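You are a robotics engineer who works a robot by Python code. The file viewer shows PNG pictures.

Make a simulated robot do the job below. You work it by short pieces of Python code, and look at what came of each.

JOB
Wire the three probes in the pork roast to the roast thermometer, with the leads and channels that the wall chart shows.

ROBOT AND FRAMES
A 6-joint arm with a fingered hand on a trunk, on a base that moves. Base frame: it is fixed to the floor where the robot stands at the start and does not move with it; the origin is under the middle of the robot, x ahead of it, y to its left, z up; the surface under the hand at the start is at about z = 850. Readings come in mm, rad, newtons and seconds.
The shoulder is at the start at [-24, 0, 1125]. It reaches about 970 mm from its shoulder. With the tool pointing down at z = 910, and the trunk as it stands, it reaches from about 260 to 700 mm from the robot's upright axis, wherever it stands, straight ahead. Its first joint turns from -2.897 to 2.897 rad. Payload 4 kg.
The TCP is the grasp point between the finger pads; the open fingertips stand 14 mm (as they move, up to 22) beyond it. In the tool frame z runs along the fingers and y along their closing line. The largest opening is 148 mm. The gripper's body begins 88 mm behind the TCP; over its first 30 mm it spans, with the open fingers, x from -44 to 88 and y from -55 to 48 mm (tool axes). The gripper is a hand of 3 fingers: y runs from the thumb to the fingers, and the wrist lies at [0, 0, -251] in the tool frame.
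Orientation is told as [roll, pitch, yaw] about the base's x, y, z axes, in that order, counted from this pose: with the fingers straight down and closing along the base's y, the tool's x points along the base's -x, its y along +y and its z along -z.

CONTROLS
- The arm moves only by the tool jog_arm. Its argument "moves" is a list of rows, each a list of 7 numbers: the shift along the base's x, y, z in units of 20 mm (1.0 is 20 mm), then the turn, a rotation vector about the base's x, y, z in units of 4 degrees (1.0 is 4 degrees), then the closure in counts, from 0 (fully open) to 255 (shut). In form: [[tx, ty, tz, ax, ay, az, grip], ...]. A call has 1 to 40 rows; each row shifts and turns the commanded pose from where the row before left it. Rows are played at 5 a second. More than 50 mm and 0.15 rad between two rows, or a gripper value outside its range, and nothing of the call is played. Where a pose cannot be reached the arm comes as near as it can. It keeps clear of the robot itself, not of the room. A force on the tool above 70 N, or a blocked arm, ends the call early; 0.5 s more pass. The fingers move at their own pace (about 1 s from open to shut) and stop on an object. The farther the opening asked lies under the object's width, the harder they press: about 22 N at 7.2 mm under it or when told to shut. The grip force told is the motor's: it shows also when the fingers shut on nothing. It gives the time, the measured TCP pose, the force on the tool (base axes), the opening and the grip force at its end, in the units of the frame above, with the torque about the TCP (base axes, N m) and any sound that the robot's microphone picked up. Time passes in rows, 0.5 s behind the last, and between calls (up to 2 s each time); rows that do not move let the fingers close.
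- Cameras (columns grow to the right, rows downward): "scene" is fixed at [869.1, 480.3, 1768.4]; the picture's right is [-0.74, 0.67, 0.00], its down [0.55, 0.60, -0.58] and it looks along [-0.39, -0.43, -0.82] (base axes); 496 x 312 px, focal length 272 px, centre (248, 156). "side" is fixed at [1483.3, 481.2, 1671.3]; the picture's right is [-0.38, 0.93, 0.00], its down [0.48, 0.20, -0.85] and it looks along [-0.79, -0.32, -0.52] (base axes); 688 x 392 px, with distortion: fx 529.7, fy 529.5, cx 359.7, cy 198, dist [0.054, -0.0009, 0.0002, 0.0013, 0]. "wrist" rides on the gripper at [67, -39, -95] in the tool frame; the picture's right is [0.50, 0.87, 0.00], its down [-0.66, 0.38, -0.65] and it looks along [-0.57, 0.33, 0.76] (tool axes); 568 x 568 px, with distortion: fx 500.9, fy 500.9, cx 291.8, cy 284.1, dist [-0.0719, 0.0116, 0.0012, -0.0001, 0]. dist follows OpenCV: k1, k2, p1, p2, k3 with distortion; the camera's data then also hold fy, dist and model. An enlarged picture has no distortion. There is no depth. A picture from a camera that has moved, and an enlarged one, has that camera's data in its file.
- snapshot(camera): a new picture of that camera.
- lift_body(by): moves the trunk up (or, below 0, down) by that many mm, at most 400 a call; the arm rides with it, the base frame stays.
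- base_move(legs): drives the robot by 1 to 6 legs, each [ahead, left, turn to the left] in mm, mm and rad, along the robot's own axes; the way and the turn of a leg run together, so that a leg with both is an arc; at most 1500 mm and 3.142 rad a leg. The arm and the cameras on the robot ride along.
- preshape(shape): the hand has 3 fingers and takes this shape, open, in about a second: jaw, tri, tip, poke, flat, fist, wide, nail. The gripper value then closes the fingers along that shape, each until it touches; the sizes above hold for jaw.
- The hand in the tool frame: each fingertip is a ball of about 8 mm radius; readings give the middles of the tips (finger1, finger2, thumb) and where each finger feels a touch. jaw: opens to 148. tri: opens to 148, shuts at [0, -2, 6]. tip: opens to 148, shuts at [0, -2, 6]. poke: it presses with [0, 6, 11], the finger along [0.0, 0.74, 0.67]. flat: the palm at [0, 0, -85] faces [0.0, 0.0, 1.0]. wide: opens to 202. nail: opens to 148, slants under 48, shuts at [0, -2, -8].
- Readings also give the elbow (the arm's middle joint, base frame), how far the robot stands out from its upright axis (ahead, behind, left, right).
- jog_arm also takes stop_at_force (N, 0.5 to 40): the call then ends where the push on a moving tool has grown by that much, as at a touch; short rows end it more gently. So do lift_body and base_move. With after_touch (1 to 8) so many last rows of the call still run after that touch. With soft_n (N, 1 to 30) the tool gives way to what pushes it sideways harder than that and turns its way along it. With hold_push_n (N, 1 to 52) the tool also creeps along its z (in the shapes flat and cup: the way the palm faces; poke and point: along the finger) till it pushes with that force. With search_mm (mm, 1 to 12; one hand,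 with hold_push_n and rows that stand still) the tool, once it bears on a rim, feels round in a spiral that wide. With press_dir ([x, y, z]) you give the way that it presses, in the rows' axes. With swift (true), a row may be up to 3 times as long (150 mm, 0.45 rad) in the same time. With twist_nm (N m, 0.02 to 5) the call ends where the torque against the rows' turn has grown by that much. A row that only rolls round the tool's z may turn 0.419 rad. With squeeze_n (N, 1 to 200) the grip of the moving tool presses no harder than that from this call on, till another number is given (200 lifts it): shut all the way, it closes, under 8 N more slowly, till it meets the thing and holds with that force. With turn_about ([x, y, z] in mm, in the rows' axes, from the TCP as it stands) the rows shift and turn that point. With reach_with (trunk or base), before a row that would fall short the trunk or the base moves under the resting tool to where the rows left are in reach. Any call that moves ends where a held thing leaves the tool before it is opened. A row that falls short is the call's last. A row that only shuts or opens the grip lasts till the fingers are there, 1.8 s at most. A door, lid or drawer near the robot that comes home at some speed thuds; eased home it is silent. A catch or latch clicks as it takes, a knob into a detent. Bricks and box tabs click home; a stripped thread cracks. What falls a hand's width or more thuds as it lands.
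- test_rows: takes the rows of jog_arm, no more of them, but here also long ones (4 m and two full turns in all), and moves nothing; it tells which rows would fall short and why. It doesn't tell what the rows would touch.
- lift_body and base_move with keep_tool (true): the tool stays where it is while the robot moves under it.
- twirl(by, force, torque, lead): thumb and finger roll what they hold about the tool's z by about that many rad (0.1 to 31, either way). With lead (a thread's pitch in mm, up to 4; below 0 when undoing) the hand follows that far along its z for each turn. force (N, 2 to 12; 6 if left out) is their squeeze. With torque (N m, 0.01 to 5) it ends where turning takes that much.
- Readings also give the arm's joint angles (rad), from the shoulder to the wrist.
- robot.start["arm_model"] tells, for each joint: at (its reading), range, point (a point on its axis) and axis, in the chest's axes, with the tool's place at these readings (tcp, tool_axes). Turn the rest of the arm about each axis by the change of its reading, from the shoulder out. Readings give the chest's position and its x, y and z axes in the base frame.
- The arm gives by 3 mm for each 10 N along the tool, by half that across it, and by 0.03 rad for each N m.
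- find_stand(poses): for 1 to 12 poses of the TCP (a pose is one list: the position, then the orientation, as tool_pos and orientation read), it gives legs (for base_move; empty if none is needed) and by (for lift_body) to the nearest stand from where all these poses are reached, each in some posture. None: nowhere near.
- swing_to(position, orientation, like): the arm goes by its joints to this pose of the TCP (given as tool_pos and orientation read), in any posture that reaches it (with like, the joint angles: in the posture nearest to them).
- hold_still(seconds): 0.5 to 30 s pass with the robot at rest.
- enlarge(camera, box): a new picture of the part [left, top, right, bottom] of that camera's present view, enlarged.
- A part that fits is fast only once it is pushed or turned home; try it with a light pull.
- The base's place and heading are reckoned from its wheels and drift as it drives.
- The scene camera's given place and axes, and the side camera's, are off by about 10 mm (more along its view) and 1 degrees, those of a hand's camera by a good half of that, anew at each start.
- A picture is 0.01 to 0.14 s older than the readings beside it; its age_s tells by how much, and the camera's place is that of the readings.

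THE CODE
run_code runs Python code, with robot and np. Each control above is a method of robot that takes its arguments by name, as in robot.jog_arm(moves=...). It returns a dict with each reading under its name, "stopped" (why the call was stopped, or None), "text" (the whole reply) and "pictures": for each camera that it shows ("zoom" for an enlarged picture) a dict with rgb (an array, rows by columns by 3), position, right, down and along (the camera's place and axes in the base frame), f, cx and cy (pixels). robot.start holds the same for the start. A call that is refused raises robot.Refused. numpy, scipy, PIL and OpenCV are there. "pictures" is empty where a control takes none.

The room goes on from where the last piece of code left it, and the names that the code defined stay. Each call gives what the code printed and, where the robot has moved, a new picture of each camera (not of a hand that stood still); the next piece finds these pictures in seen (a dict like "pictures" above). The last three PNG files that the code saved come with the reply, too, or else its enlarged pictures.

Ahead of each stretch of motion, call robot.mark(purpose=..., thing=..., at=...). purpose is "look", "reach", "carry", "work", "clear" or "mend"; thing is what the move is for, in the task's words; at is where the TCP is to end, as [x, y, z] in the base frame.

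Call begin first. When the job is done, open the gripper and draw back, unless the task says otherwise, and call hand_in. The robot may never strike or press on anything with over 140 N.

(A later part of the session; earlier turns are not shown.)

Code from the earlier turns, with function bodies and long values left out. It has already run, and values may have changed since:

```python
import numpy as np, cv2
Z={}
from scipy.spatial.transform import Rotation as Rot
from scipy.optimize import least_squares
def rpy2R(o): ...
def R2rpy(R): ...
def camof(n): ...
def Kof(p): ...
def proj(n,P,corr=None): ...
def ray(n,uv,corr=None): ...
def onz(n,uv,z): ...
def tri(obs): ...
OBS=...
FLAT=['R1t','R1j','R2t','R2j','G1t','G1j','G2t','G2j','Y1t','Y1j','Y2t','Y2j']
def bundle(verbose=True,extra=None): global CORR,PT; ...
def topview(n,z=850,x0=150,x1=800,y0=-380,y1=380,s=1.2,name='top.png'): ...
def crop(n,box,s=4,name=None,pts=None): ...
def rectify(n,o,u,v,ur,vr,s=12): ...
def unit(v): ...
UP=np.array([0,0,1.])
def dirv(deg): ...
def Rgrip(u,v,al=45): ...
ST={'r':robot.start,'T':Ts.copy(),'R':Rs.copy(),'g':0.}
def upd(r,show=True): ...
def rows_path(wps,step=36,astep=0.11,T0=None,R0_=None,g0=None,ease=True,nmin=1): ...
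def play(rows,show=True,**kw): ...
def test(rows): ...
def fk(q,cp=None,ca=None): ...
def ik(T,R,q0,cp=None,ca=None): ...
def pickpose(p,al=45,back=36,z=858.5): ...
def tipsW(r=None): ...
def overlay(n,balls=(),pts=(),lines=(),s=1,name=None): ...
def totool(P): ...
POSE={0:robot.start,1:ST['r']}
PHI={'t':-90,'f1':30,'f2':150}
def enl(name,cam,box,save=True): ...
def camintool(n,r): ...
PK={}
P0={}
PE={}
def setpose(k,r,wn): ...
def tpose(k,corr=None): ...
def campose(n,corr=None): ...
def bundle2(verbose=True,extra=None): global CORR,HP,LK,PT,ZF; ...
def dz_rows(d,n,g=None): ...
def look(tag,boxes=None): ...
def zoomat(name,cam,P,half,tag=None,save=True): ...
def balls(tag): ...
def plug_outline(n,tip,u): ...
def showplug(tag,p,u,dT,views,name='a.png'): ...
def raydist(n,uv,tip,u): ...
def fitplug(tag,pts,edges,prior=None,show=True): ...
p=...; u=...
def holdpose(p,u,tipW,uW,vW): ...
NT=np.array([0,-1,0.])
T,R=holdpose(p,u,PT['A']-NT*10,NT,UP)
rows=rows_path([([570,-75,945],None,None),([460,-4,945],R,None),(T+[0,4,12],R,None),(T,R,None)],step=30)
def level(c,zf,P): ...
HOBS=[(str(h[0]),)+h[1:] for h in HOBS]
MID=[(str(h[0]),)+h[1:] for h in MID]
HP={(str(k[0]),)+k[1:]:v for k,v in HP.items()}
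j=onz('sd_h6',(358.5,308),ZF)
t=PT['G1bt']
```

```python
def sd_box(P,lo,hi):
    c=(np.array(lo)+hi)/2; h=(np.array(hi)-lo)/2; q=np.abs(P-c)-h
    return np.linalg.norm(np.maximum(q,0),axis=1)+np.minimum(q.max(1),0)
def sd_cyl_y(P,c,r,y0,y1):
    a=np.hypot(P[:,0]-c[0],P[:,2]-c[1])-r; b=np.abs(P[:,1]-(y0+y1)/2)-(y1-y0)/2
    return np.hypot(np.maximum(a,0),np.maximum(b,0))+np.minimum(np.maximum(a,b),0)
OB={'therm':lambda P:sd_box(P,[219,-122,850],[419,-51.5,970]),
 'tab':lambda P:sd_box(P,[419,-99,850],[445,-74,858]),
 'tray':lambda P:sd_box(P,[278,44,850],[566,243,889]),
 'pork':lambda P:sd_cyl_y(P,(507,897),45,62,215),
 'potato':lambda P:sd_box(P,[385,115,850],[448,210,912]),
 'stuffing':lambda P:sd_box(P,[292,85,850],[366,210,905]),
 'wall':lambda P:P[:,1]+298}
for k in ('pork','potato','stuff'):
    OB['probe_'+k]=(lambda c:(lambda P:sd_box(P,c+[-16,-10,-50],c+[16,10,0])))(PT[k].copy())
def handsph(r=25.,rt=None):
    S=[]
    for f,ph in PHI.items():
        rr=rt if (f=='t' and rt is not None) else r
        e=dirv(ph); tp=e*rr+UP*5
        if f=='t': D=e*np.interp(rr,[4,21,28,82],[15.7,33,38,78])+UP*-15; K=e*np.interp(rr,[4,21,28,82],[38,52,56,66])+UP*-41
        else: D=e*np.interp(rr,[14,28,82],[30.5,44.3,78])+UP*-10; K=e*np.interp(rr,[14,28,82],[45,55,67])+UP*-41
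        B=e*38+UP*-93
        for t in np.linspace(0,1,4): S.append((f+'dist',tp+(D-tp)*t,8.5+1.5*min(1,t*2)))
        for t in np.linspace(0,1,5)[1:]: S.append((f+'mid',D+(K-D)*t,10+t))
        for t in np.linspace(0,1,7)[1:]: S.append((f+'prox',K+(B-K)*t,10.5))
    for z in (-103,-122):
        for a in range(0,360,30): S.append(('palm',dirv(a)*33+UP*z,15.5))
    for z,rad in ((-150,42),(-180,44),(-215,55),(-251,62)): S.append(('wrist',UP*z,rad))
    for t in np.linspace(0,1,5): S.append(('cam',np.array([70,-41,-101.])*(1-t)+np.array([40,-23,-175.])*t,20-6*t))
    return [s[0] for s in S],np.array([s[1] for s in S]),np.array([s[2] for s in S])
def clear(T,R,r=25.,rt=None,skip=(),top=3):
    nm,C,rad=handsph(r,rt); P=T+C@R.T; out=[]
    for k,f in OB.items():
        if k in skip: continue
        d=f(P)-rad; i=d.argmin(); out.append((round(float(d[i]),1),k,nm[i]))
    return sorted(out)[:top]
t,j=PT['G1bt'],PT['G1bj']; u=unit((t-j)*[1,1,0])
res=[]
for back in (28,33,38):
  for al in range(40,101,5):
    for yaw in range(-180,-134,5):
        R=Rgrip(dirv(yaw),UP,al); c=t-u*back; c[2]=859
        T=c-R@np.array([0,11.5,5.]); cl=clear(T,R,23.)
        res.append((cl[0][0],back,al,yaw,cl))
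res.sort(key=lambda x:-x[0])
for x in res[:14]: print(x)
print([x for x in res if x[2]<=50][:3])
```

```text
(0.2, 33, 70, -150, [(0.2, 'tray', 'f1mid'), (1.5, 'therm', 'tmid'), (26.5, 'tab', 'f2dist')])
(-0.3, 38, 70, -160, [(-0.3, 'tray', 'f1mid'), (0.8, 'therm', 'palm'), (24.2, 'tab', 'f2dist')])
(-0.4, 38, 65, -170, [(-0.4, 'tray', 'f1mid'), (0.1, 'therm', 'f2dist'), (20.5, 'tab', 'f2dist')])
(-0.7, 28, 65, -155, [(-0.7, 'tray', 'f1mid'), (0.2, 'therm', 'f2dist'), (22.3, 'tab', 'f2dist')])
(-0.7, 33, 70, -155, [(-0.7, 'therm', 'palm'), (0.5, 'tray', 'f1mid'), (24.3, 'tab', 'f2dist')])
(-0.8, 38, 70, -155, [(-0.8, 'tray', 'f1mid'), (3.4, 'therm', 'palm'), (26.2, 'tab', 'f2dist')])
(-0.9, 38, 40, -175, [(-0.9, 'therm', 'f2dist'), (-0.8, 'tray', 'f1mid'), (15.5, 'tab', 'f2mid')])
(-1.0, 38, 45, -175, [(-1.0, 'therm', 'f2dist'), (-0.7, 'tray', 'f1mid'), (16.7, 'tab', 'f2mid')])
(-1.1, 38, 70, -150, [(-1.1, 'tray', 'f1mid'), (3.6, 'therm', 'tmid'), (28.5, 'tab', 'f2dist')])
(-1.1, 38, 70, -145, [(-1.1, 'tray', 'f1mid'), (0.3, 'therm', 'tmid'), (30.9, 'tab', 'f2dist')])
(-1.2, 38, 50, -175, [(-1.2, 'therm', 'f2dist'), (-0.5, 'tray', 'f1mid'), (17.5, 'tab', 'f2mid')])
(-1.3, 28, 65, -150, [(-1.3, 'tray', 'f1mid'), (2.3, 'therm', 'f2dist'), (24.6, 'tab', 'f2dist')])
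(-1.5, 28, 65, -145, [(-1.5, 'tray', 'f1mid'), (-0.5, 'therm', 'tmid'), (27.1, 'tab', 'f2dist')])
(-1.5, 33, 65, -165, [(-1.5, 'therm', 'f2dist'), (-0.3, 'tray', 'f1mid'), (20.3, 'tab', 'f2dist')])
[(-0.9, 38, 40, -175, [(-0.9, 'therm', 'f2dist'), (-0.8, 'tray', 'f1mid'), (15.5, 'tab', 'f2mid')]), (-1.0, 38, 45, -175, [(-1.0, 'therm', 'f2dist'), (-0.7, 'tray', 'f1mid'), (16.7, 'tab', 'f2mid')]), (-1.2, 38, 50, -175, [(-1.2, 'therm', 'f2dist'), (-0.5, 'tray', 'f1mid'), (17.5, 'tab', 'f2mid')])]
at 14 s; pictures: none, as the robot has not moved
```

```python
print('corner bottom',onz('w_6',(333,148),851).round(1),onz('w_h6',(238,308),851).round(1),onz('sd_h6',(266,299),851).round(1),'top',onz('w_6',(68,142),969).round(1))
t=PT['G1bt']
# plug axis from the body's edges in the wrist picture
a=(onz('w_h6',(391,256),ZF)+onz('w_h6',(461,273),ZF))/2; b=(onz('w_h6',(359,372),ZF)+onz('w_h6',(417,410),ZF))/2
c2=onz('w_6',(376,275),853)
for P in (a,b,j): d=t-P; print(P.round(1),np.degrees(np.arctan2(d[1],d[0])).round(1))
u=dirv(-156)
res=[]
for back in (38,39,40):
  for al in (38,40,45,50):
    for yaw in range(-180,-150,2):
        R=Rgrip(dirv(yaw),UP,al); c=t-u*back; c[2]=859
        T=c-R@np.array([0,10,5.]); cl=clear(T,R,20.,top=4)
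        res.append((cl[0][0],back,al,yaw,cl))
res.sort(key=lambda x:-x[0])
for x in res[:10]: print(x)
for x in res:
    if x[1]==39 and x[2]==40: print(x[3],x[4][:2])
```

```text
corner bottom [419.  -52.8 851. ] [418.4 -52.4 851. ] [419.2 -52.  851. ] top [418.9 -51.9 969. ]
[386.1 -24.7 856.5] -156.9
[406.  -15.1 856.5] -155.3
[417.6 -10.  856.5] -155.5
(1.4, 40, 45, -176, [(1.4, 'tray', 'f1mid'), (1.8, 'therm', 'f2dist'), (18.5, 'tab', 'f2mid'), (22.0, 'pork', 'f1prox')])
(1.4, 40, 50, -176, [(1.4, 'therm', 'f2dist'), (1.5, 'tray', 'f1mid'), (19.7, 'tab', 'f2mid'), (22.8, 'pork', 'f1prox')])
(1.2, 39, 38, -176, [(1.2, 'therm', 'f2dist'), (1.6, 'tray', 'f1mid'), (16.3, 'tab', 'f2mid'), (19.7, 'pork', 'cam')])
(1.2, 40, 38, -176, [(1.2, 'tray', 'f1mid'), (2.2, 'therm', 'f2dist'), (16.8, 'tab', 'f2mid'), (19.1, 'pork', 'cam')])
(1.2, 40, 40, -176, [(1.2, 'tray', 'f1mid'), (2.1, 'therm', 'f2dist'), (17.4, 'tab', 'f2mid'), (21.6, 'pork', 'f1prox')])
(1.1, 39, 40, -176, [(1.1, 'therm', 'f2dist'), (1.6, 'tray', 'f1mid'), (17.0, 'tab', 'f2mid'), (22.1, 'pork', 'f1prox')])
(1.0, 40, 38, -178, [(1.0, 'therm', 'f2dist'), (2.7, 'tray', 'f1mid'), (15.4, 'tab', 'f2mid'), (17.8, 'pork', 'cam')])
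(0.9, 39, 45, -176, [(0.9, 'therm', 'f2dist'), (1.8, 'tray', 'f1mid'), (18.2, 'tab', 'f2mid'), (22.6, 'pork', 'f1prox')])
(0.9, 40, 40, -178, [(0.9, 'therm', 'f2dist'), (2.7, 'tray', 'f1mid'), (16.1, 'tab', 'f2mid'), (21.4, 'pork', 'cam')])
(0.8, 38, 45, -174, [(0.8, 'tray', 'f1mid'), (1.1, 'therm', 'f2dist'), (18.8, 'tab', 'f2mid'), (21.7, 'pork', 'f1prox')])
-176 [(1.1, 'therm', 'f2dist'), (1.6, 'tray', 'f1mid')]
-174 [(0.2, 'tray', 'f1mid'), (2.3, 'therm', 'f2dist')]
-178 [(-0.1, 'therm', 'f2dist'), (3.1, 'tray', 'f1mid')]
-172 [(-1.2, 'tray', 'f1mid'), (3.0, 'therm', 'f2dist')]
-180 [(-1.3, 'therm', 'f2dist'), (4.6, 'tray', 'f1mid')]
-170 [(-2.5, 'tray', 'f1mid'), (3.9, 'therm', 'f2dist')]
-168 [(-3.7, 'tray', 'f1mid'), (4.7, 'therm', 'f2dist')]
-166 [(-4.9, 'tray', 'f1mid'), (5.6, 'therm', 'f2dist')]
-164 [(-6.0, 'tray', 'f1mid'), (5.4, 'pork', 'palm')]
-162 [(-7.1, 'tray', 'f1prox'), (2.3, 'pork', 'palm')]
-160 [(-8.4, 'tray', 'f1prox'), (-0.7, 'pork', 'palm')]
-158 [(-9.4, 'tray', 'f1prox'), (-3.7, 'pork', 'palm')]
-156 [(-10.3, 'tray', 'f1prox'), (-6.6, 'pork', 'palm')]
-154 [(-11.3, 'tray', 'f1prox'), (-9.3, 'pork', 'palm')]
-152 [(-12.2, 'tray', 'f1prox'), (-12.0, 'pork', 'palm')]
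at 14 s; pictures: none, as the robot has not moved
```

```python
res=[]
for back in (30,33,36,38):
  for al in range(55,86,3):
    for yaw in range(-166,-145,3):
        R=Rgrip(dirv(yaw),UP,al); c=t-u*back; c[2]=859
        T=c-R@np.array([0,10.5,5.]); cl=clear(T,R,21.,top=3)
        res.append((cl[0][0],back,al,yaw,cl))
res.sort(key=lambda x:-x[0])
for x in res[:12]: print(x)
for c in ([470,-40],[480,-45],[490,-50]):
  for yaw in (-160,-150,-140,-130):
    R=Rgrip(dirv(yaw),UP,40); T=np.array(c+[859.])-R@np.array([0,12,5.]); print(c,yaw,clear(T,R,25.,top=2),ik(T,R,ST['r']['joint angles'])[0].round(2))
```

```text
(1.2, 38, 73, -148, [(1.2, 'therm', 'tmid'), (1.3, 'tray', 'f1mid'), (30.4, 'tab', 'f2dist')])
(1.0, 33, 70, -151, [(1.0, 'tray', 'f1mid'), (2.0, 'therm', 'palm'), (27.2, 'tab', 'f2dist')])
(1.0, 36, 67, -166, [(1.0, 'therm', 'palm'), (1.0, 'tray', 'f1mid'), (22.4, 'tab', 'f2dist')])
(1.0, 38, 73, -151, [(1.0, 'therm', 'palm'), (1.4, 'tray', 'f1mid'), (29.1, 'tab', 'f2dist')])
(0.9, 30, 67, -157, [(0.9, 'tray', 'f1mid'), (1.0, 'therm', 'palm'), (23.5, 'tab', 'f2dist')])
(0.8, 33, 70, -148, [(0.8, 'tray', 'f1mid'), (0.9, 'therm', 'tmid'), (28.6, 'tab', 'f2dist')])
(0.7, 36, 70, -157, [(0.7, 'tray', 'f1mid'), (1.2, 'therm', 'palm'), (25.8, 'tab', 'f2dist')])
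(0.5, 30, 67, -154, [(0.5, 'tray', 'f1mid'), (2.7, 'therm', 'f2dist'), (24.8, 'tab', 'f2dist')])
(0.5, 33, 67, -160, [(0.5, 'tray', 'f1mid'), (1.8, 'therm', 'palm'), (23.5, 'tab', 'f2dist')])
(0.5, 38, 70, -160, [(0.5, 'tray', 'f1mid'), (1.3, 'therm', 'palm'), (25.4, 'tab', 'f2dist')])
(0.4, 33, 70, -154, [(0.4, 'therm', 'palm'), (1.2, 'tray', 'f1mid'), (25.9, 'tab', 'f2dist')])
(0.4, 36, 73, -148, [(0.4, 'therm', 'tmid'), (1.8, 'tray', 'f1mid'), (29.6, 'tab', 'f2dist')])
[470, -40] -160 [(14.2, 'pork', 'cam'), (14.8, 'tray', 'f1mid')] [-0.04  1.13  0.    0.93 -0.25  1.79 -0.26]
[470, -40] -150 [(9.5, 'tray', 'f1prox'), (13.0, 'pork', 'palm')] [-0.08  1.09  0.    1.02 -0.35  1.72 -0.34]
[470, -40] -140 [(0.2, 'pork', 'palm'), (5.6, 'tray', 'f1prox')] [-0.12  1.04  0.    1.12 -0.44  1.63 -0.41]
[470, -40] -130 [(-8.6, 'pork', 'palm'), (3.3, 'tray', 'f1prox')] [-0.17  0.99  0.    1.24 -0.54  1.53 -0.46]
[480, -45] -160 [(16.2, 'pork', 'cam'), (19.8, 'tray', 'f1mid')] [-0.03  1.17  0.    0.85 -0.26  1.83 -0.28]
[480, -45] -150 [(14.5, 'tray', 'f1prox'), (16.8, 'pork', 'cam')] [-0.07  1.12  0.    0.95 -0.35  1.75 -0.36]
[480, -45] -140 [(6.1, 'pork', 'palm'), (10.1, 'tray', 'f1prox')] [-0.12  1.07  0.    1.06 -0.45  1.66 -0.43]
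[480, -45] -130 [(-3.6, 'pork', 'palm'), (7.6, 'tray', 'f1prox')] [-0.16  1.02  0.    1.19 -0.54  1.55 -0.48]
[490, -50] -160 [(19.7, 'pork', 'cam'), (24.8, 'tray', 'f1mid')] [-0.02  1.21  0.    0.76 -0.26  1.88 -0.3 ]
[490, -50] -150 [(18.5, 'pork', 'cam'), (19.5, 'tray', 'f1prox')] [-0.06  1.16  0.    0.87 -0.36  1.79 -0.38]
[490, -50] -140 [(13.2, 'pork', 'palm'), (14.8, 'tray', 'f1prox')] [-0.11  1.1   0.    1.   -0.46  1.68 -0.45]
[490, -50] -130 [(1.6, 'pork', 'palm'), (12.2, 'tray', 'f1prox')] [-0.15  1.04  0.    1.13 -0.55  1.57 -0.51]
at 14 s; pictures: none, as the robot has not moved
```

```python
ST['T'],ST['R']=tpose('6')
def pathclear(rows,r=21.,rt=None,skip=(),T=None,R=None):
    T=(ST['T'] if T is None else T).copy(); R=(ST['R'] if R is None else R).copy(); out=[]
    for i,w in enumerate(rows):
        for h in range(2):
            T=T+np.array(w[:3])*10; R=Rot.from_rotvec(np.radians(np.array(w[3:6])*2)).as_matrix()@R
            out.append(clear(T,R,r,rt,skip,1)[0]+(i,))
    print('clearance',[o for o in out[1::2]]); return min(out)
R=Rgrip(dirv(-175.5),UP,40); c=t-u*38.5; c[2]=859; Tg=c-R@np.array([0,10.5,5.]); Rg=R
Rm=Rgrip(dirv(-135),UP,43)
rows=rows_path([([438,-12,950],Rm,230),(Tg+[14,-2,50],R,210),(Tg+[5,0,25],R,210)],step=25)
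print(len(rows),pathclear(rows)); test(rows)
```

```text
clearance [(17.5, 'pork', 'f2mid', 0), (19.5, 'pork', 'f2mid', 1), (19.5, 'therm', 'tdist', 2), (19.1, 'therm', 'tdist', 3), (19.0, 'therm', 'tdist', 4), (18.9, 'therm', 'tdist', 5), (18.9, 'therm', 'tdist', 6), (19.0, 'therm', 'tdist', 7), (19.1, 'therm', 'tdist', 8), (19.4, 'therm', 'tdist', 9), (19.9, 'therm', 'tdist', 10), (20.6, 'therm', 'tdist', 11), (17.1, 'therm', 'f2dist', 12), (12.4, 'therm', 'f2dist', 13), (6.9, 'therm', 'f2dist', 14), (4.5, 'therm', 'f2dist', 15), (2.8, 'therm', 'f2dist', 16)]
17 (2.8, 'therm', 'f2dist', 16)
every row is in reach
fingertips at the last pose, as now bent (base frame): [[409.0, -2.0, 887.0], [411.0, -26.0, 887.0], [404.0, -15.0, 896.0]]
at 14 s; pictures: scene, wrist, side
```

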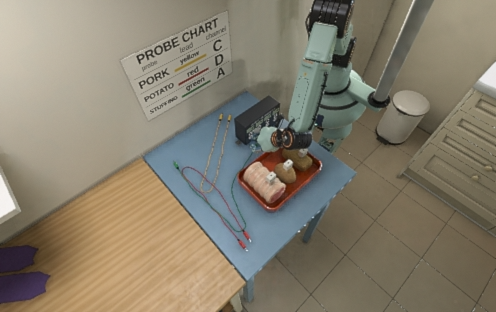

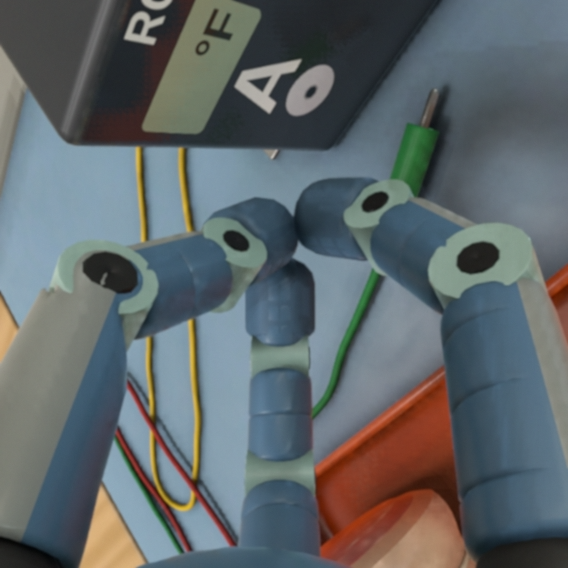

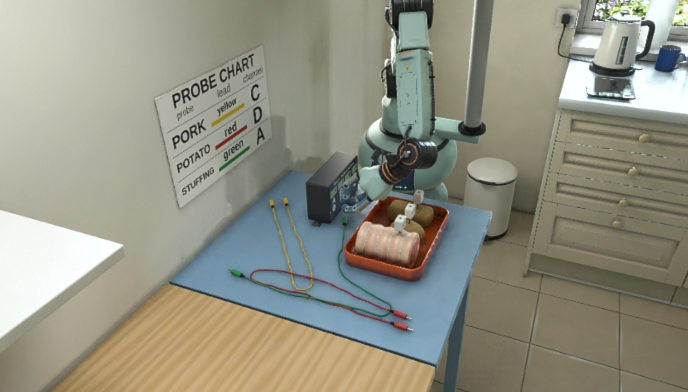

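```python
rows=rows_path([([438,-12,950],Rm,230),(Tg+[18,0,50],Rg,210),(Tg+[10,1,25],Rg,210)],step=25)
print(pathclear(rows))
robot.mark(purpose='mend',thing='fallen green plug',at=list(map(float,Tg)))
r=play(rows)
look('7'); T,R=tpose('7'); print(T,Tg-T)
zoomat('sd_h7','side',T,30,'7'); zoomat('w_h7','wrist',T+[-10,0,-20],150,'7'); zoomat('s_h7','scene',T,25)
cn=[[[419,-52,850],[419,-52,970]],[[300,44,886],[540,44,886]]]
for n in ('sd_h7','w_h7','s_h7'): overlay(n,balls('7'),[PT['G1bt'],PT['G1bj']],cn,s=1.5 if n=='s_h7' else 1,name=n+'.png')
```

```text
clearance [(17.6, 'pork', 'f2mid', 0), (19.7, 'pork', 'f2mid', 1), (19.1, 'therm', 'tdist', 2), (18.7, 'therm', 'tdist', 3), (18.5, 'therm', 'tdist', 4), (18.5, 'therm', 'tdist', 5), (18.6, 'therm', 'tdist', 6), (18.8, 'therm', 'tdist', 7), (19.3, 'therm', 'tdist', 8), (19.9, 'therm', 'tdist', 9), (20.8, 'therm', 'tdist', 10), (20.2, 'pork', 'f1mid', 11), (17.5, 'pork', 'f1mid', 12), (15.8, 'therm', 'f2dist', 13), (11.2, 'therm', 'f2dist', 14), (8.5, 'therm', 'f2dist', 15), (6.3, 'tray', 'f1mid', 16)]
(6.3, 'tray', 'f1mid', 16)
t: 18.1
tool_pos: [414.7, -12.1, 894.8]
orientation: [-0.874, -0.002, -1.492]
wrist_force: [-0.5, -0.1, 0.5]
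torque: [-0.01, -0.02, -0.03]
gripper_width: 23.7
grip_force: 0.1
shape: jaw
fingertips: [[17.8, 11.1, 6.5], [-17.4, 11.2, 5.4], [0.2, -21.4, 5.6]]
joint angles: [-0.003, 0.965, 0.0, 1.215, -0.059, 1.7, -0.054]
elbow: [328.3, 4.0, 1263.0]
joints allow a turn about the tool's z of: [2.967, -2.967]
trunk travel left (down, up): [-275.0, 42.0]
robot x, y, heading: [0.2, -1.8, -0.001]
stands out: [663.0, 278.0, 356.0, 260.0]
chest position: [-54.2, 0.2, 1128.6]
chest axes: [[0.9912, 0.0, -0.1323], [0.0, 1.0, 0.0], [0.1323, 0.0, 0.9912]]
[414.58479304 -12.61373672 895.39968285] [ -9.11097605  -2.14541508 -25.14227814]
at 18 s; pictures: scene, wrist, side, sd_h7.png, w_h7.png, s_h7.png
```

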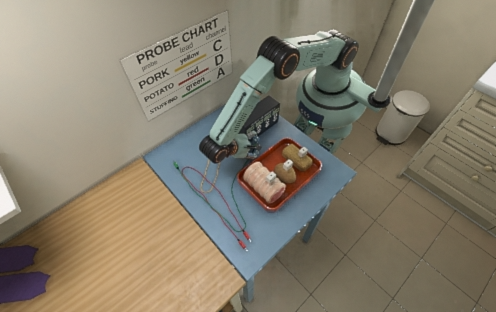

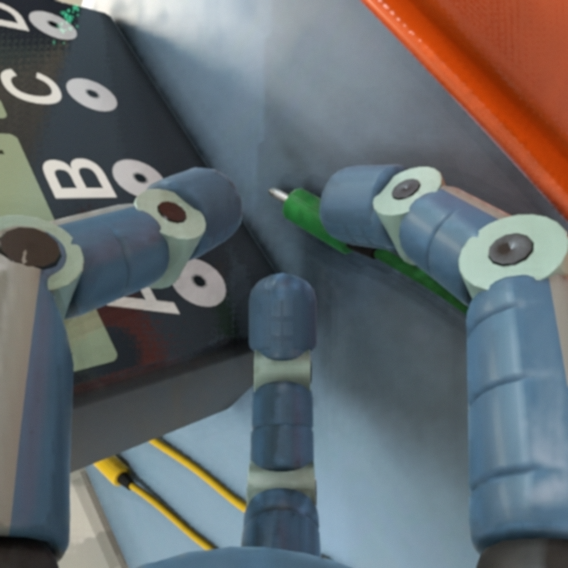

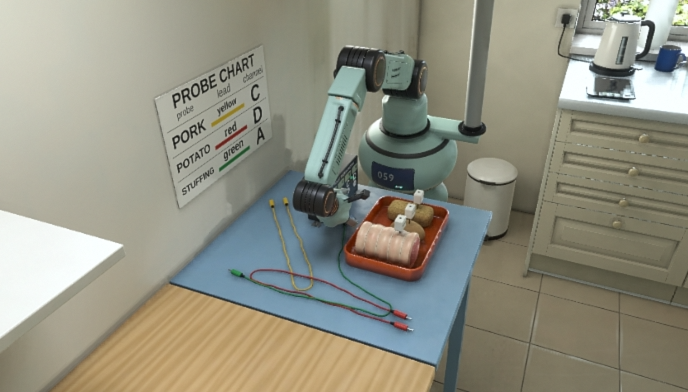

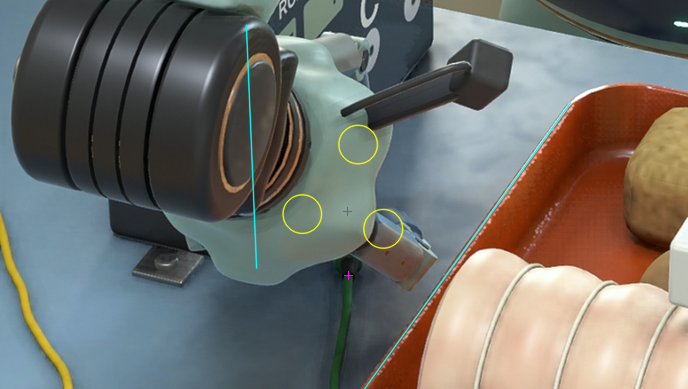

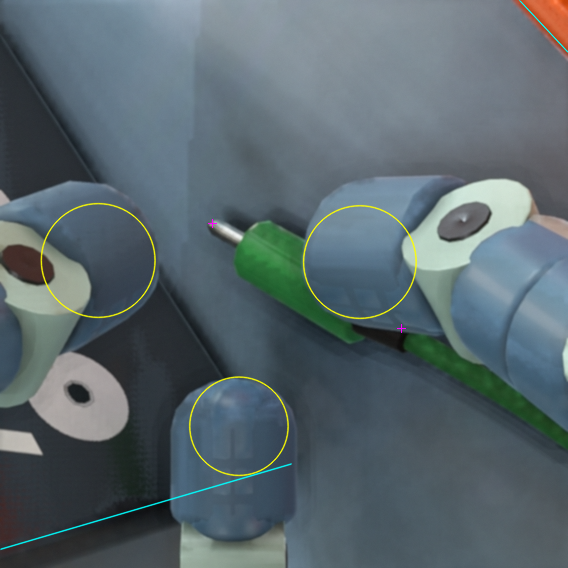

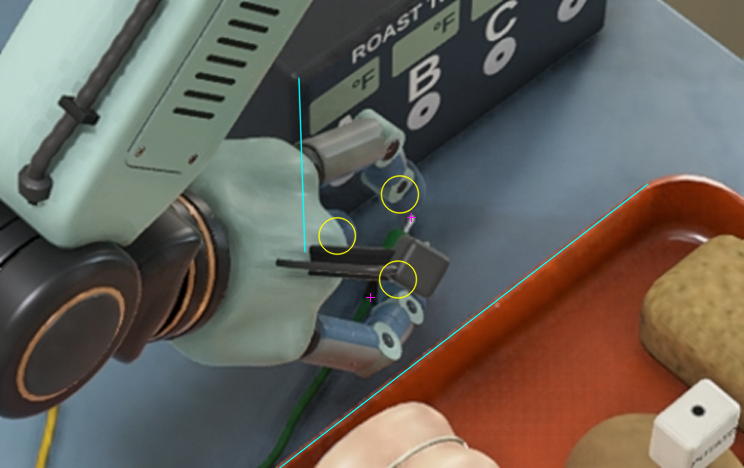

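```python
enl('w_cd7','wrist',[25,0,145,120]); PK['w_cd7']='7'
def fittable(pts,edges,p0,yaw0,z=None):
    z=ZF if z is None else z
    E=[]
    def res(x):
        tip=np.array([x[0],x[1],z]); u=dirv(x[2]); r=[]
        for n,uv,s in pts:
            Q=tip-u*s; r+=list((proj(n,Q)-uv)*np.linalg.norm(Q-Z[n]['position'])/Z[n]['f']/.4)
        for n,uv,rad in E: r.append((raydist(n,uv,tip,u)-rad)/.3)
        return np.array(r+[(x[2]-yaw0)/20])
    s=least_squares(res,[p0[0],p0[1],yaw0])
    for n,uv,rad in edges: E.append((n,uv,rad*np.sign(raydist(n,uv,np.array([s.x[0],s.x[1],z]),dirv(s.x[2])))))
    s=least_squares(res,s.x); print('tip',s.x.round(1),'cost',round(s.cost,1))
    return np.array([s.x[0],s.x[1],z]),s.x[2]
t,yaw=fittable([('w_h7',(209,224),0),('w_h7',(405,340),51.5)],[('w_h7',(242,277),6),('w_h7',(345,340),6),('w_h7',(300,236),6)],t,-156)
T,R=tpose('7')
print('pinch target',t-dirv(yaw)*38.5)
```

```text
tip [ 372.4  -30.5 -156.6] cost 2.5
pinch target [407.7680446  -15.20006325 856.49016219]
at 18 s; pictures: w_cd7.png
```

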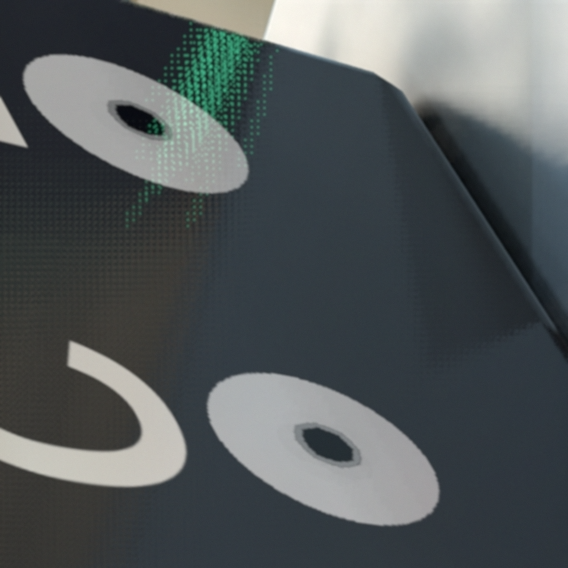

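```python
OBS['C'].append(('w_cd7',(327.5,444))); OBS['D'].append(('w_cd7',(139,119))); OBS['A'].append(('w_h7',(79,393.5)))
c=t-dirv(yaw)*38.5+[0.5,0.5,0]; c[2]=858.9
Tg=c-R@np.array([0,10.5,5.5]); d=Tg-T; print(d)
rows=dz_rows([d[0]*.6,d[1]*.6,-12],3)+dz_rows([d[0]*.4,d[1]*.4,-7],2)+dz_rows([0,0,-8],5)
r=play(rows,stop_at_force=3.5)
look('8'); T,R=tpose('8'); print(T,[b[0].round(1) for b in balls('8')])
zoomat('w_h8','wrist',T+[-10,0,-10],130,'8'); zoomat('s_h8','scene',T,25)
```

```text
[ -8.83014812  -2.25777702 -24.91722081]
t: 21.0
tool_pos: [405.9, -14.1, 870.0]
orientation: [-0.871, -0.001, -1.489]
wrist_force: [0.4, 1.6, 1.7]
torque: [0.02, 0.01, 0.03]
gripper_width: 25.1
grip_force: 0.0
shape: jaw
fingertips: [[18.0, 10.5, 5.9], [-18.4, 10.3, 5.4], [0.2, -21.4, 5.6]]
touch: [[21.2, 16.9, 11.2], [-38.3, 14.5, -4.3], -]
joint angles: [-0.002, 0.993, 0.0, 1.244, -0.061, 1.642, -0.056]
elbow: [331.9, 1.0, 1256.6]
joints allow a turn about the tool's z of: [2.967, -2.967]
trunk travel left (down, up): [-275.0, 42.0]
robot x, y, heading: [0.2, -1.8, -0.001]
stands out: [655.0, 278.0, 357.0, 260.0]
chest position: [-54.2, 0.4, 1128.6]
chest axes: [[0.9912, 0.0, -0.1323], [0.0, 1.0, -0.0002], [0.1323, 0.0002, 0.9912]]
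stopped in row 10: the force on the tool changed by as much as was asked; the commanded pose now lies on the row's line, as far along as the tool got
STOPPED stopped in row 10: the force on the tool changed by as much as was asked; the commanded pose now lies on the row's line, as far along as the tool got
[406.82250852 -14.59143421 869.64517368] [array([407.6,   3.5, 857.8]), array([410.8, -32.7, 858.3]), array([388.8, -15.9, 882.4])]
at 21 s; pictures: scene, wrist, side, w_h8.png, s_h8.png
```

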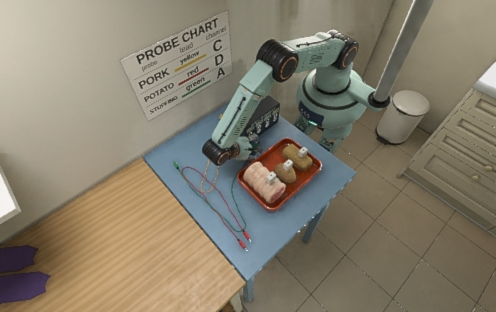

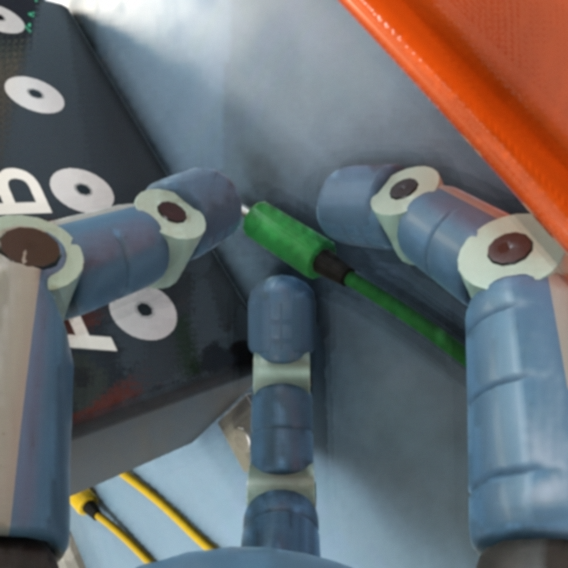

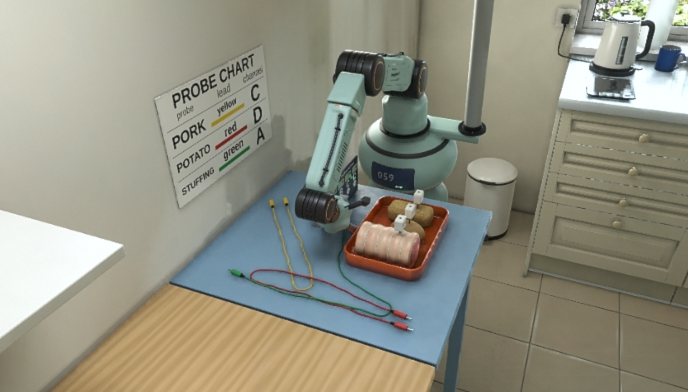

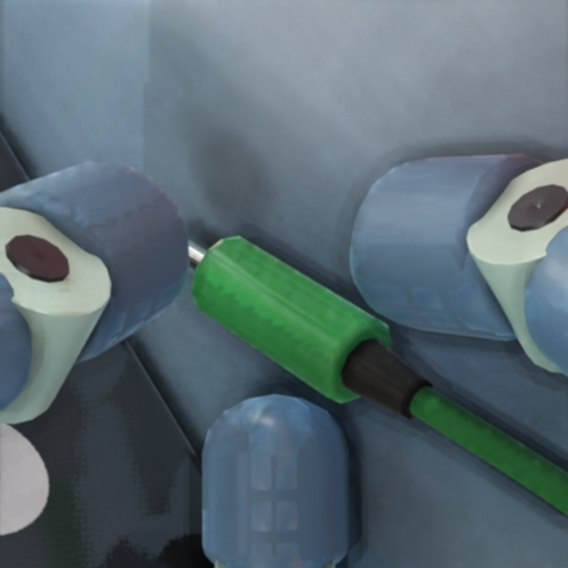

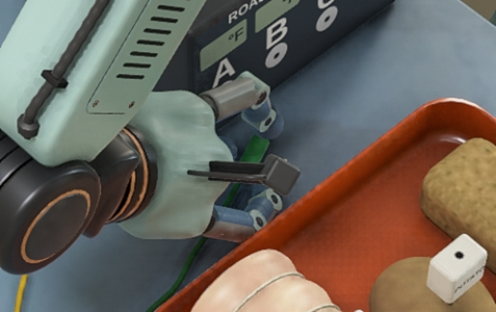

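```python
rows=[[0,0.3/20,-1.0/20,0,0,0,219],[0,0,-1.0/20,0,0,0,227],[0,0,-0.7/20,0,0,0,234],[0,0,0,0,0,0,240],[0,0,0,0,0,0,240]]
r=play(rows,squeeze_n=15)
look('9'); T,R=tpose('9'); print(T,[b[0].round(1) for b in balls('9')])
zoomat('w_h9','wrist',T+[-10,0,-10],130,'9'); zoomat('s_h9','scene',T,25)
```

```text
t: 22.7
tool_pos: [405.1, -17.0, 866.7]
orientation: [-0.873, -0.002, -1.49]
wrist_force: [0.3, -0.7, -0.5]
mean force: [-0.33, 0.08, -0.37]
torque: [-0.01, 0.0, 0.03]
gripper_width: 18.6
grip_force: 15.1
shape: jaw
fingertips: [[9.4, 1.7, 2.6], [-10.4, 3.4, 1.9], [0.6, -6.1, 0.3]]
touch: [[5.0, 2.5, 7.2], [-6.0, 5.2, 9.2], -]
joint angles: [0.0, 0.997, 0.0, 1.248, -0.061, 1.635, -0.054]
elbow: [330.6, 3.0, 1248.8]
joints allow a turn about the tool's z of: [2.967, -2.967]
trunk travel left (down, up): [-275.0, 42.0]
robot x, y, heading: [0.2, -1.8, -0.001]
stands out: [654.0, 278.0, 356.0, 260.0]
chest position: [-54.2, 0.2, 1128.6]
chest axes: [[0.9912, 0.0, -0.1322], [0.0, 1.0, 0.0], [0.1322, 0.0, 0.9912]]
[405.60711901 -16.10752818 867.16115424] [array([404. ,  -6.8, 864.2]), array([407.2, -26.4, 863.4]), array([401.4, -15.8, 871.6])]
at 23 s; pictures: scene, wrist, side, w_h9.png, s_h9.png
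```

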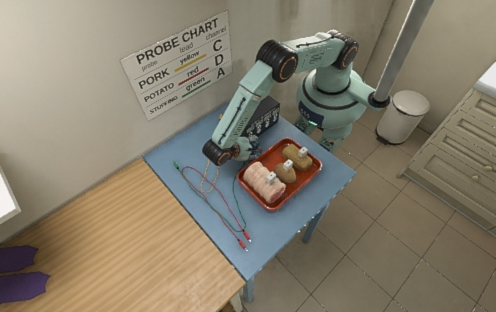

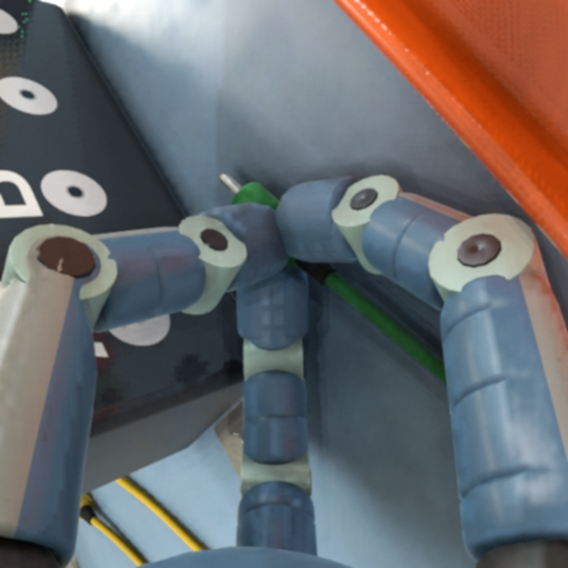

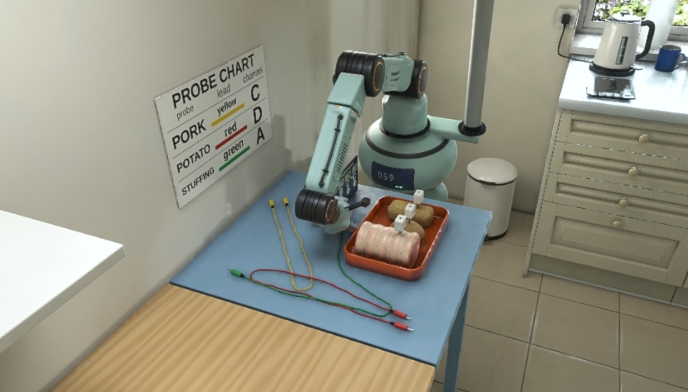

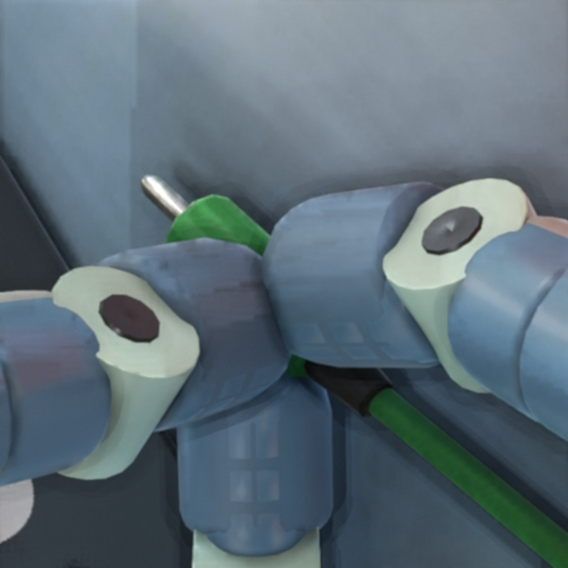

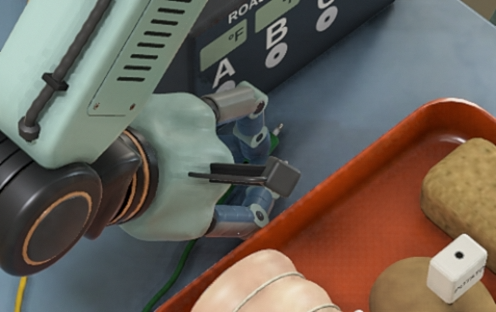

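```python
zoomat('s_h9','scene',T+[-25,0,0],22); zoomat('sd_h9','side',T,30)
crop('s_h9',(200,110,320,220),7,'b.png'); crop('w_h9',(120,150,440,450),3,'c.png')
print(onz('w_h9',(144,178),ZF),onz('w_h9',(377,401),ZF))
```

```text
[364.66527166 -26.64956327 856.49016219] [416.01980426 -14.7521174  856.49016219]
at 23 s; pictures: sd_h9.png, b.png, c.png
```

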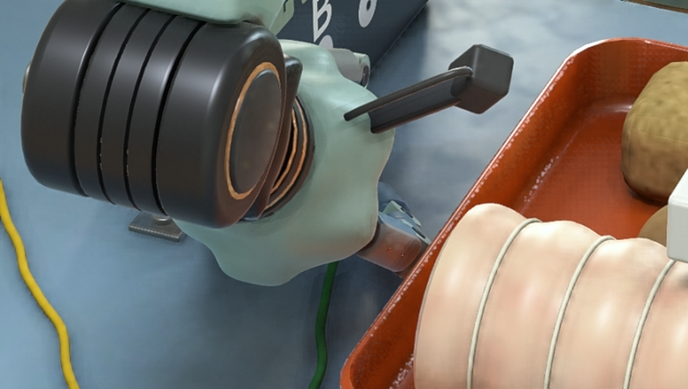

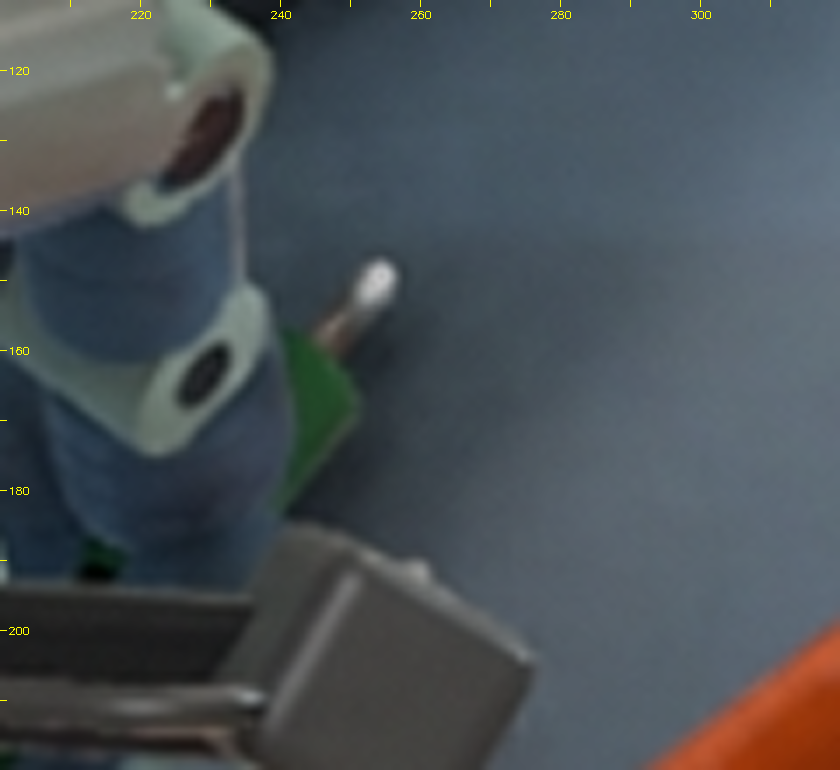

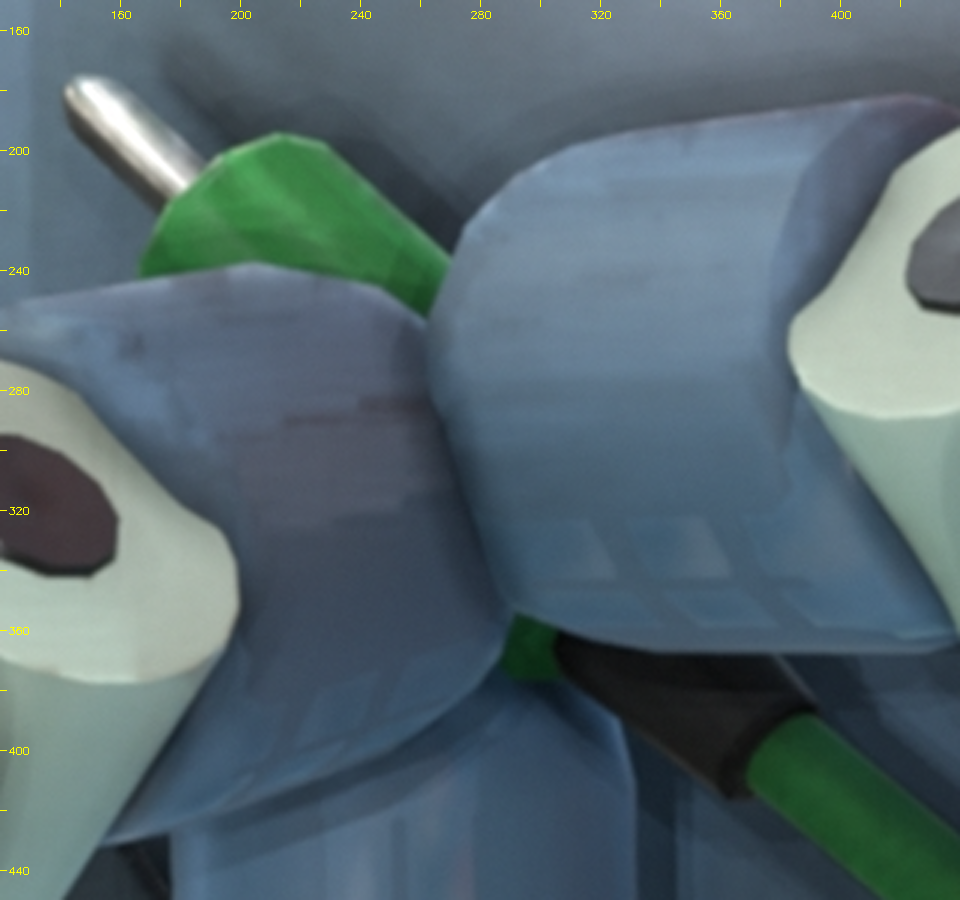

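```python
p,u,dT=fitplug('9',[('w_h9',(145,178),0),('w_h9',(378,401),51.5),('s_h9',(255,147.5),0)],
  [('w_h9',(240,208),6),('w_h9',(266,233),6),('w_h9',(165,209),1.75),('w_h9',(178,193),1.75),('s_h9',(245,177),6),('s_h9',(211,190),6)][:5])
T,R=tpose('9'); print('world tip',T+R@p,'rear',T+R@(p-u*42))
for f in POSE['9']['fingertips']:
    d=np.array(f)-p; s=d@u; print('s',round(-s,1),'off',(d-s*u).round(1),np.linalg.norm(d-s*u).round(1),'world off',(R@(d-s*u)).round(1))
showplug('9',p,u,dT,[('w_h9',1),('s_h9',4)])
```

```text
tip [ -5.7 -18.7  36.5] u [-0.138 -0.645  0.752] alpha 40.6 side -7.9 dT [-0.5  1.1 -0.3] cost 8.0 sd [1.  0.3 1.9] [0.9 1.6]
world tip [366.18957568 -25.01045048 858.04875766] rear [407.18991388 -15.91286282 857.59470229]
s 40.7 off [ 9.5 -5.8 -3.3] 11.6 world off [-2.   9.4  6.6]
s 39.6 off [-10.2  -3.4  -4.8] 11.8 world off [  2.3 -10.    5.7]
s 36.2 off [  1.3 -10.7  -9. ] 14.0 world off [-0.1  1.3 14. ]
at 23 s; pictures: a.png
```

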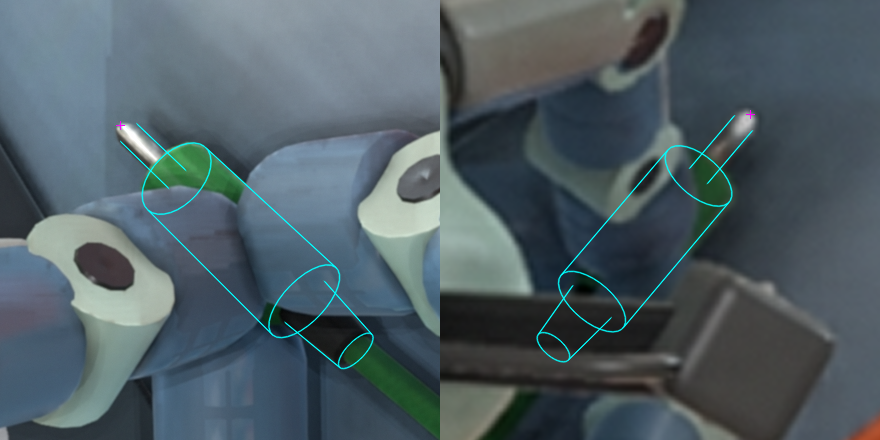

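```python
ST['T'],ST['R']=tpose('9')
tipw=T+R@p; uw=R@u; yaw=np.degrees(np.arctan2(uw[1],uw[0])); print(yaw)
Rg=Rgrip(dirv(-168),UP,40); c=tipw-uw*40.5; c[2]=859.2
Tg=c-Rg@np.array([0,8.3,5.7]); print(Tg-T,clear(Tg,Rg,16.5))
rows=rows_path([(Tg,Rg,226)],nmin=3,ease=False)
for w in rows: w[6]=226
robot.mark(purpose='mend',thing='fallen green plug',at=list(map(float,Tg)))
r=play(rows)
look('10'); T,R=tpose('10'); print(T,[b[0].round(1) for b in balls('10')])
zoomat('w_h10','wrist',T+[-10,0,-10],130,'10')
```

```text
-167.48930260810755
[-0.82901869 -0.33164917  2.06090401] [(0.2, 'tray', 'f1mid'), (4.5, 'therm', 'f2dist'), (12.6, 'pork', 'palm')]
t: 23.8
tool_pos: [407.3, -14.8, 870.6]
orientation: [-0.87, 0.0, -1.41]
wrist_force: [0.4, -0.7, 2.6]
torque: [0.0, -0.05, 0.01]
gripper_width: 16.3
grip_force: 0.1
shape: jaw
fingertips: [[15.1, 8.9, 6.7], [-15.0, 9.2, 7.5], [-0.4, -15.7, 4.2]]
touch: [[16.2, 14.9, 13.1], [-15.8, 14.8, 13.8], -]
joint angles: [-0.023, 0.988, 0.0, 1.257, -0.106, 1.63, -0.093]
elbow: [333.0, 10.0, 1255.5]
joints allow a turn about the tool's z of: [2.967, -2.793]
trunk travel left (down, up): [-275.0, 42.0]
robot x, y, heading: [0.2, -1.8, -0.001]
stands out: [654.0, 278.0, 356.0, 260.0]
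chest position: [-54.4, 0.2, 1128.7]
chest axes: [[0.9912, 0.0, -0.1321], [0.0, 1.0, 0.0], [0.1321, 0.0, 0.9912]]
stopped in row 3: the held thing left the tool; the commanded pose is now the measured one
STOPPED stopped in row 3: the held thing left the tool; the commanded pose is now the measured one
[406.75900386 -15.66353174 869.88433596] [array([ 4.049e+02, -6.000e-01,  8.588e+02]), array([409.3, -30.4, 858. ]), array([393.7, -18.2, 879.2])]
at 24 s; pictures: scene, wrist, side, w_h10.png
```

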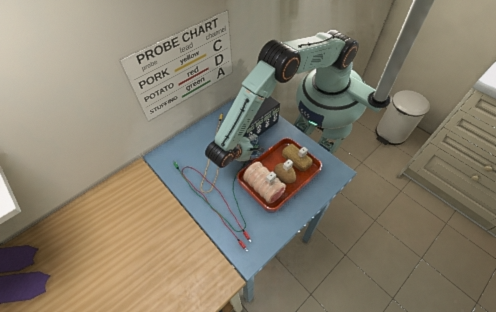

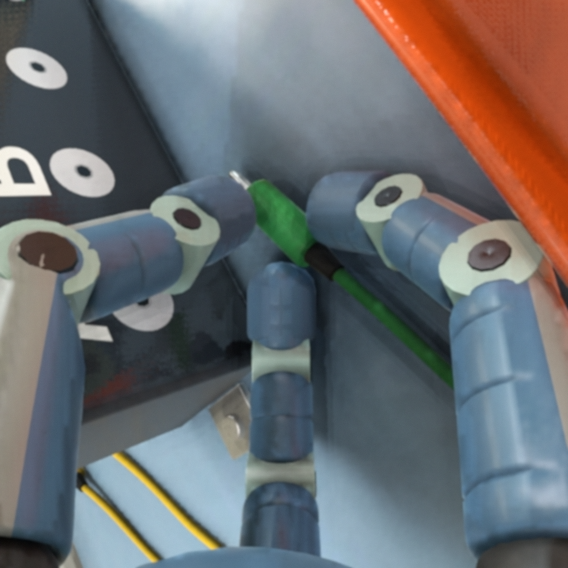

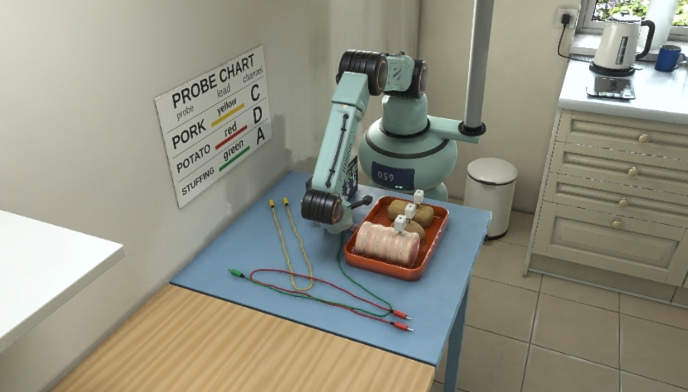

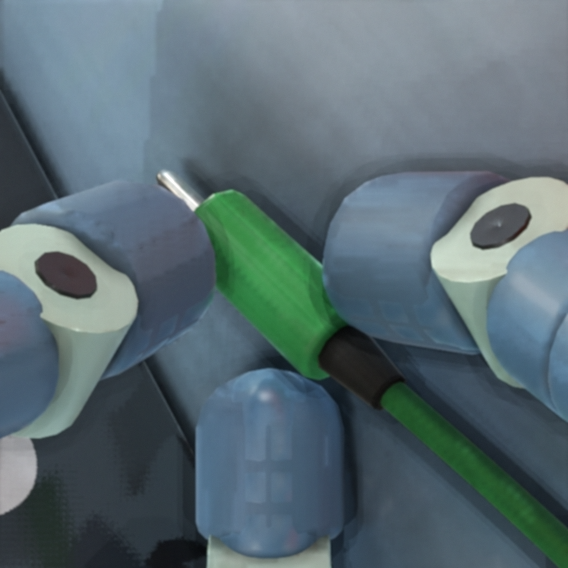

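```python
t,yaw=fittable([('w_h10',(160,174),0),('w_h10',(390,393),51.5)],[('w_h10',(270,213),6),('w_h10',(300,368),6),('w_h10',(230,302),6)],tipw,-167)
def fingers_rel(tag,t,u):
    for b,_ in balls(tag):
        d=b-t; s=d@u; w=unit(np.cross(UP,u)); print('  back',round(-s,1),'left',round(d@w,1),'up',round(d[2],1))
fingers_rel('10',t,dirv(yaw))
```

```text
tip [ 367.3  -27.1 -163.1] cost 2.5
  back 43.7 left -14.4 up 2.3
  back 39.3 left 15.4 up 1.5
  back 27.8 left -0.9 up 22.7
at 24 s; pictures: none, as the robot has not moved
```

```python
f=dirv(-166)*3.0
rows=[[f[0]/20,f[1]/20,0.5/20,0,0,0.5,226],[0,0,0,0,0,0,226],[0,0,-0.6/20,0,0,0,233],[0,0,-0.8/20,0,0,0,238],[0,0,-0.6/20,0,0,0,242],[0,0,0,0,0,0,242],[0,0,0,0,0,0,242]]
r=play(rows,squeeze_n=10)
look('11'); T,R=tpose('11'); print(T,[b[0].round(1) for b in balls('11')])
zoomat('w_h11','wrist',T+[-10,0,-10],130,'11'); zoomat('s_h11','scene',T+[-25,0,0],22)
```

```text
t: 26.4
tool_pos: [402.9, -16.3, 867.7]
orientation: [-0.868, -0.002, -1.378]
wrist_force: [0.6, 0.0, -0.2]
mean force: [-0.1, 0.24, 0.41]
torque: [-0.02, 0.0, -0.01]
gripper_width: 13.4
grip_force: 10.2
shape: jaw
fingertips: [[11.3, 3.1, 4.4], [-11.6, 3.1, 4.0], [-0.3, -7.2, 1.5]]
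touch: [[6.1, 3.4, 4.2], [-6.5, 4.2, 4.7], [-1.4, -0.5, 5.3]]
joint angles: [-0.031, 0.983, 0.0, 1.279, -0.124, 1.611, -0.106]
elbow: [327.8, 8.2, 1255.1]
joints allow a turn about the tool's z of: [2.967, -2.793]
trunk travel left (down, up): [-275.0, 42.0]
robot x, y, heading: [0.2, -1.8, -0.001]
stands out: [650.0, 278.0, 356.0, 260.0]
chest position: [-54.2, 0.2, 1128.6]
chest axes: [[0.9912, 0.0, -0.1322], [0.0, 1.0, 0.0], [0.1322, 0.0, 0.9912]]
[403.19608021 -16.15328038 867.63135353] [array([399.7,  -5.3, 862.4]), array([404.4, -27.7, 862.7]), array([397.6, -17.6, 872.2])]
at 26 s; pictures: scene, wrist, side, w_h11.png, s_h11.png
```

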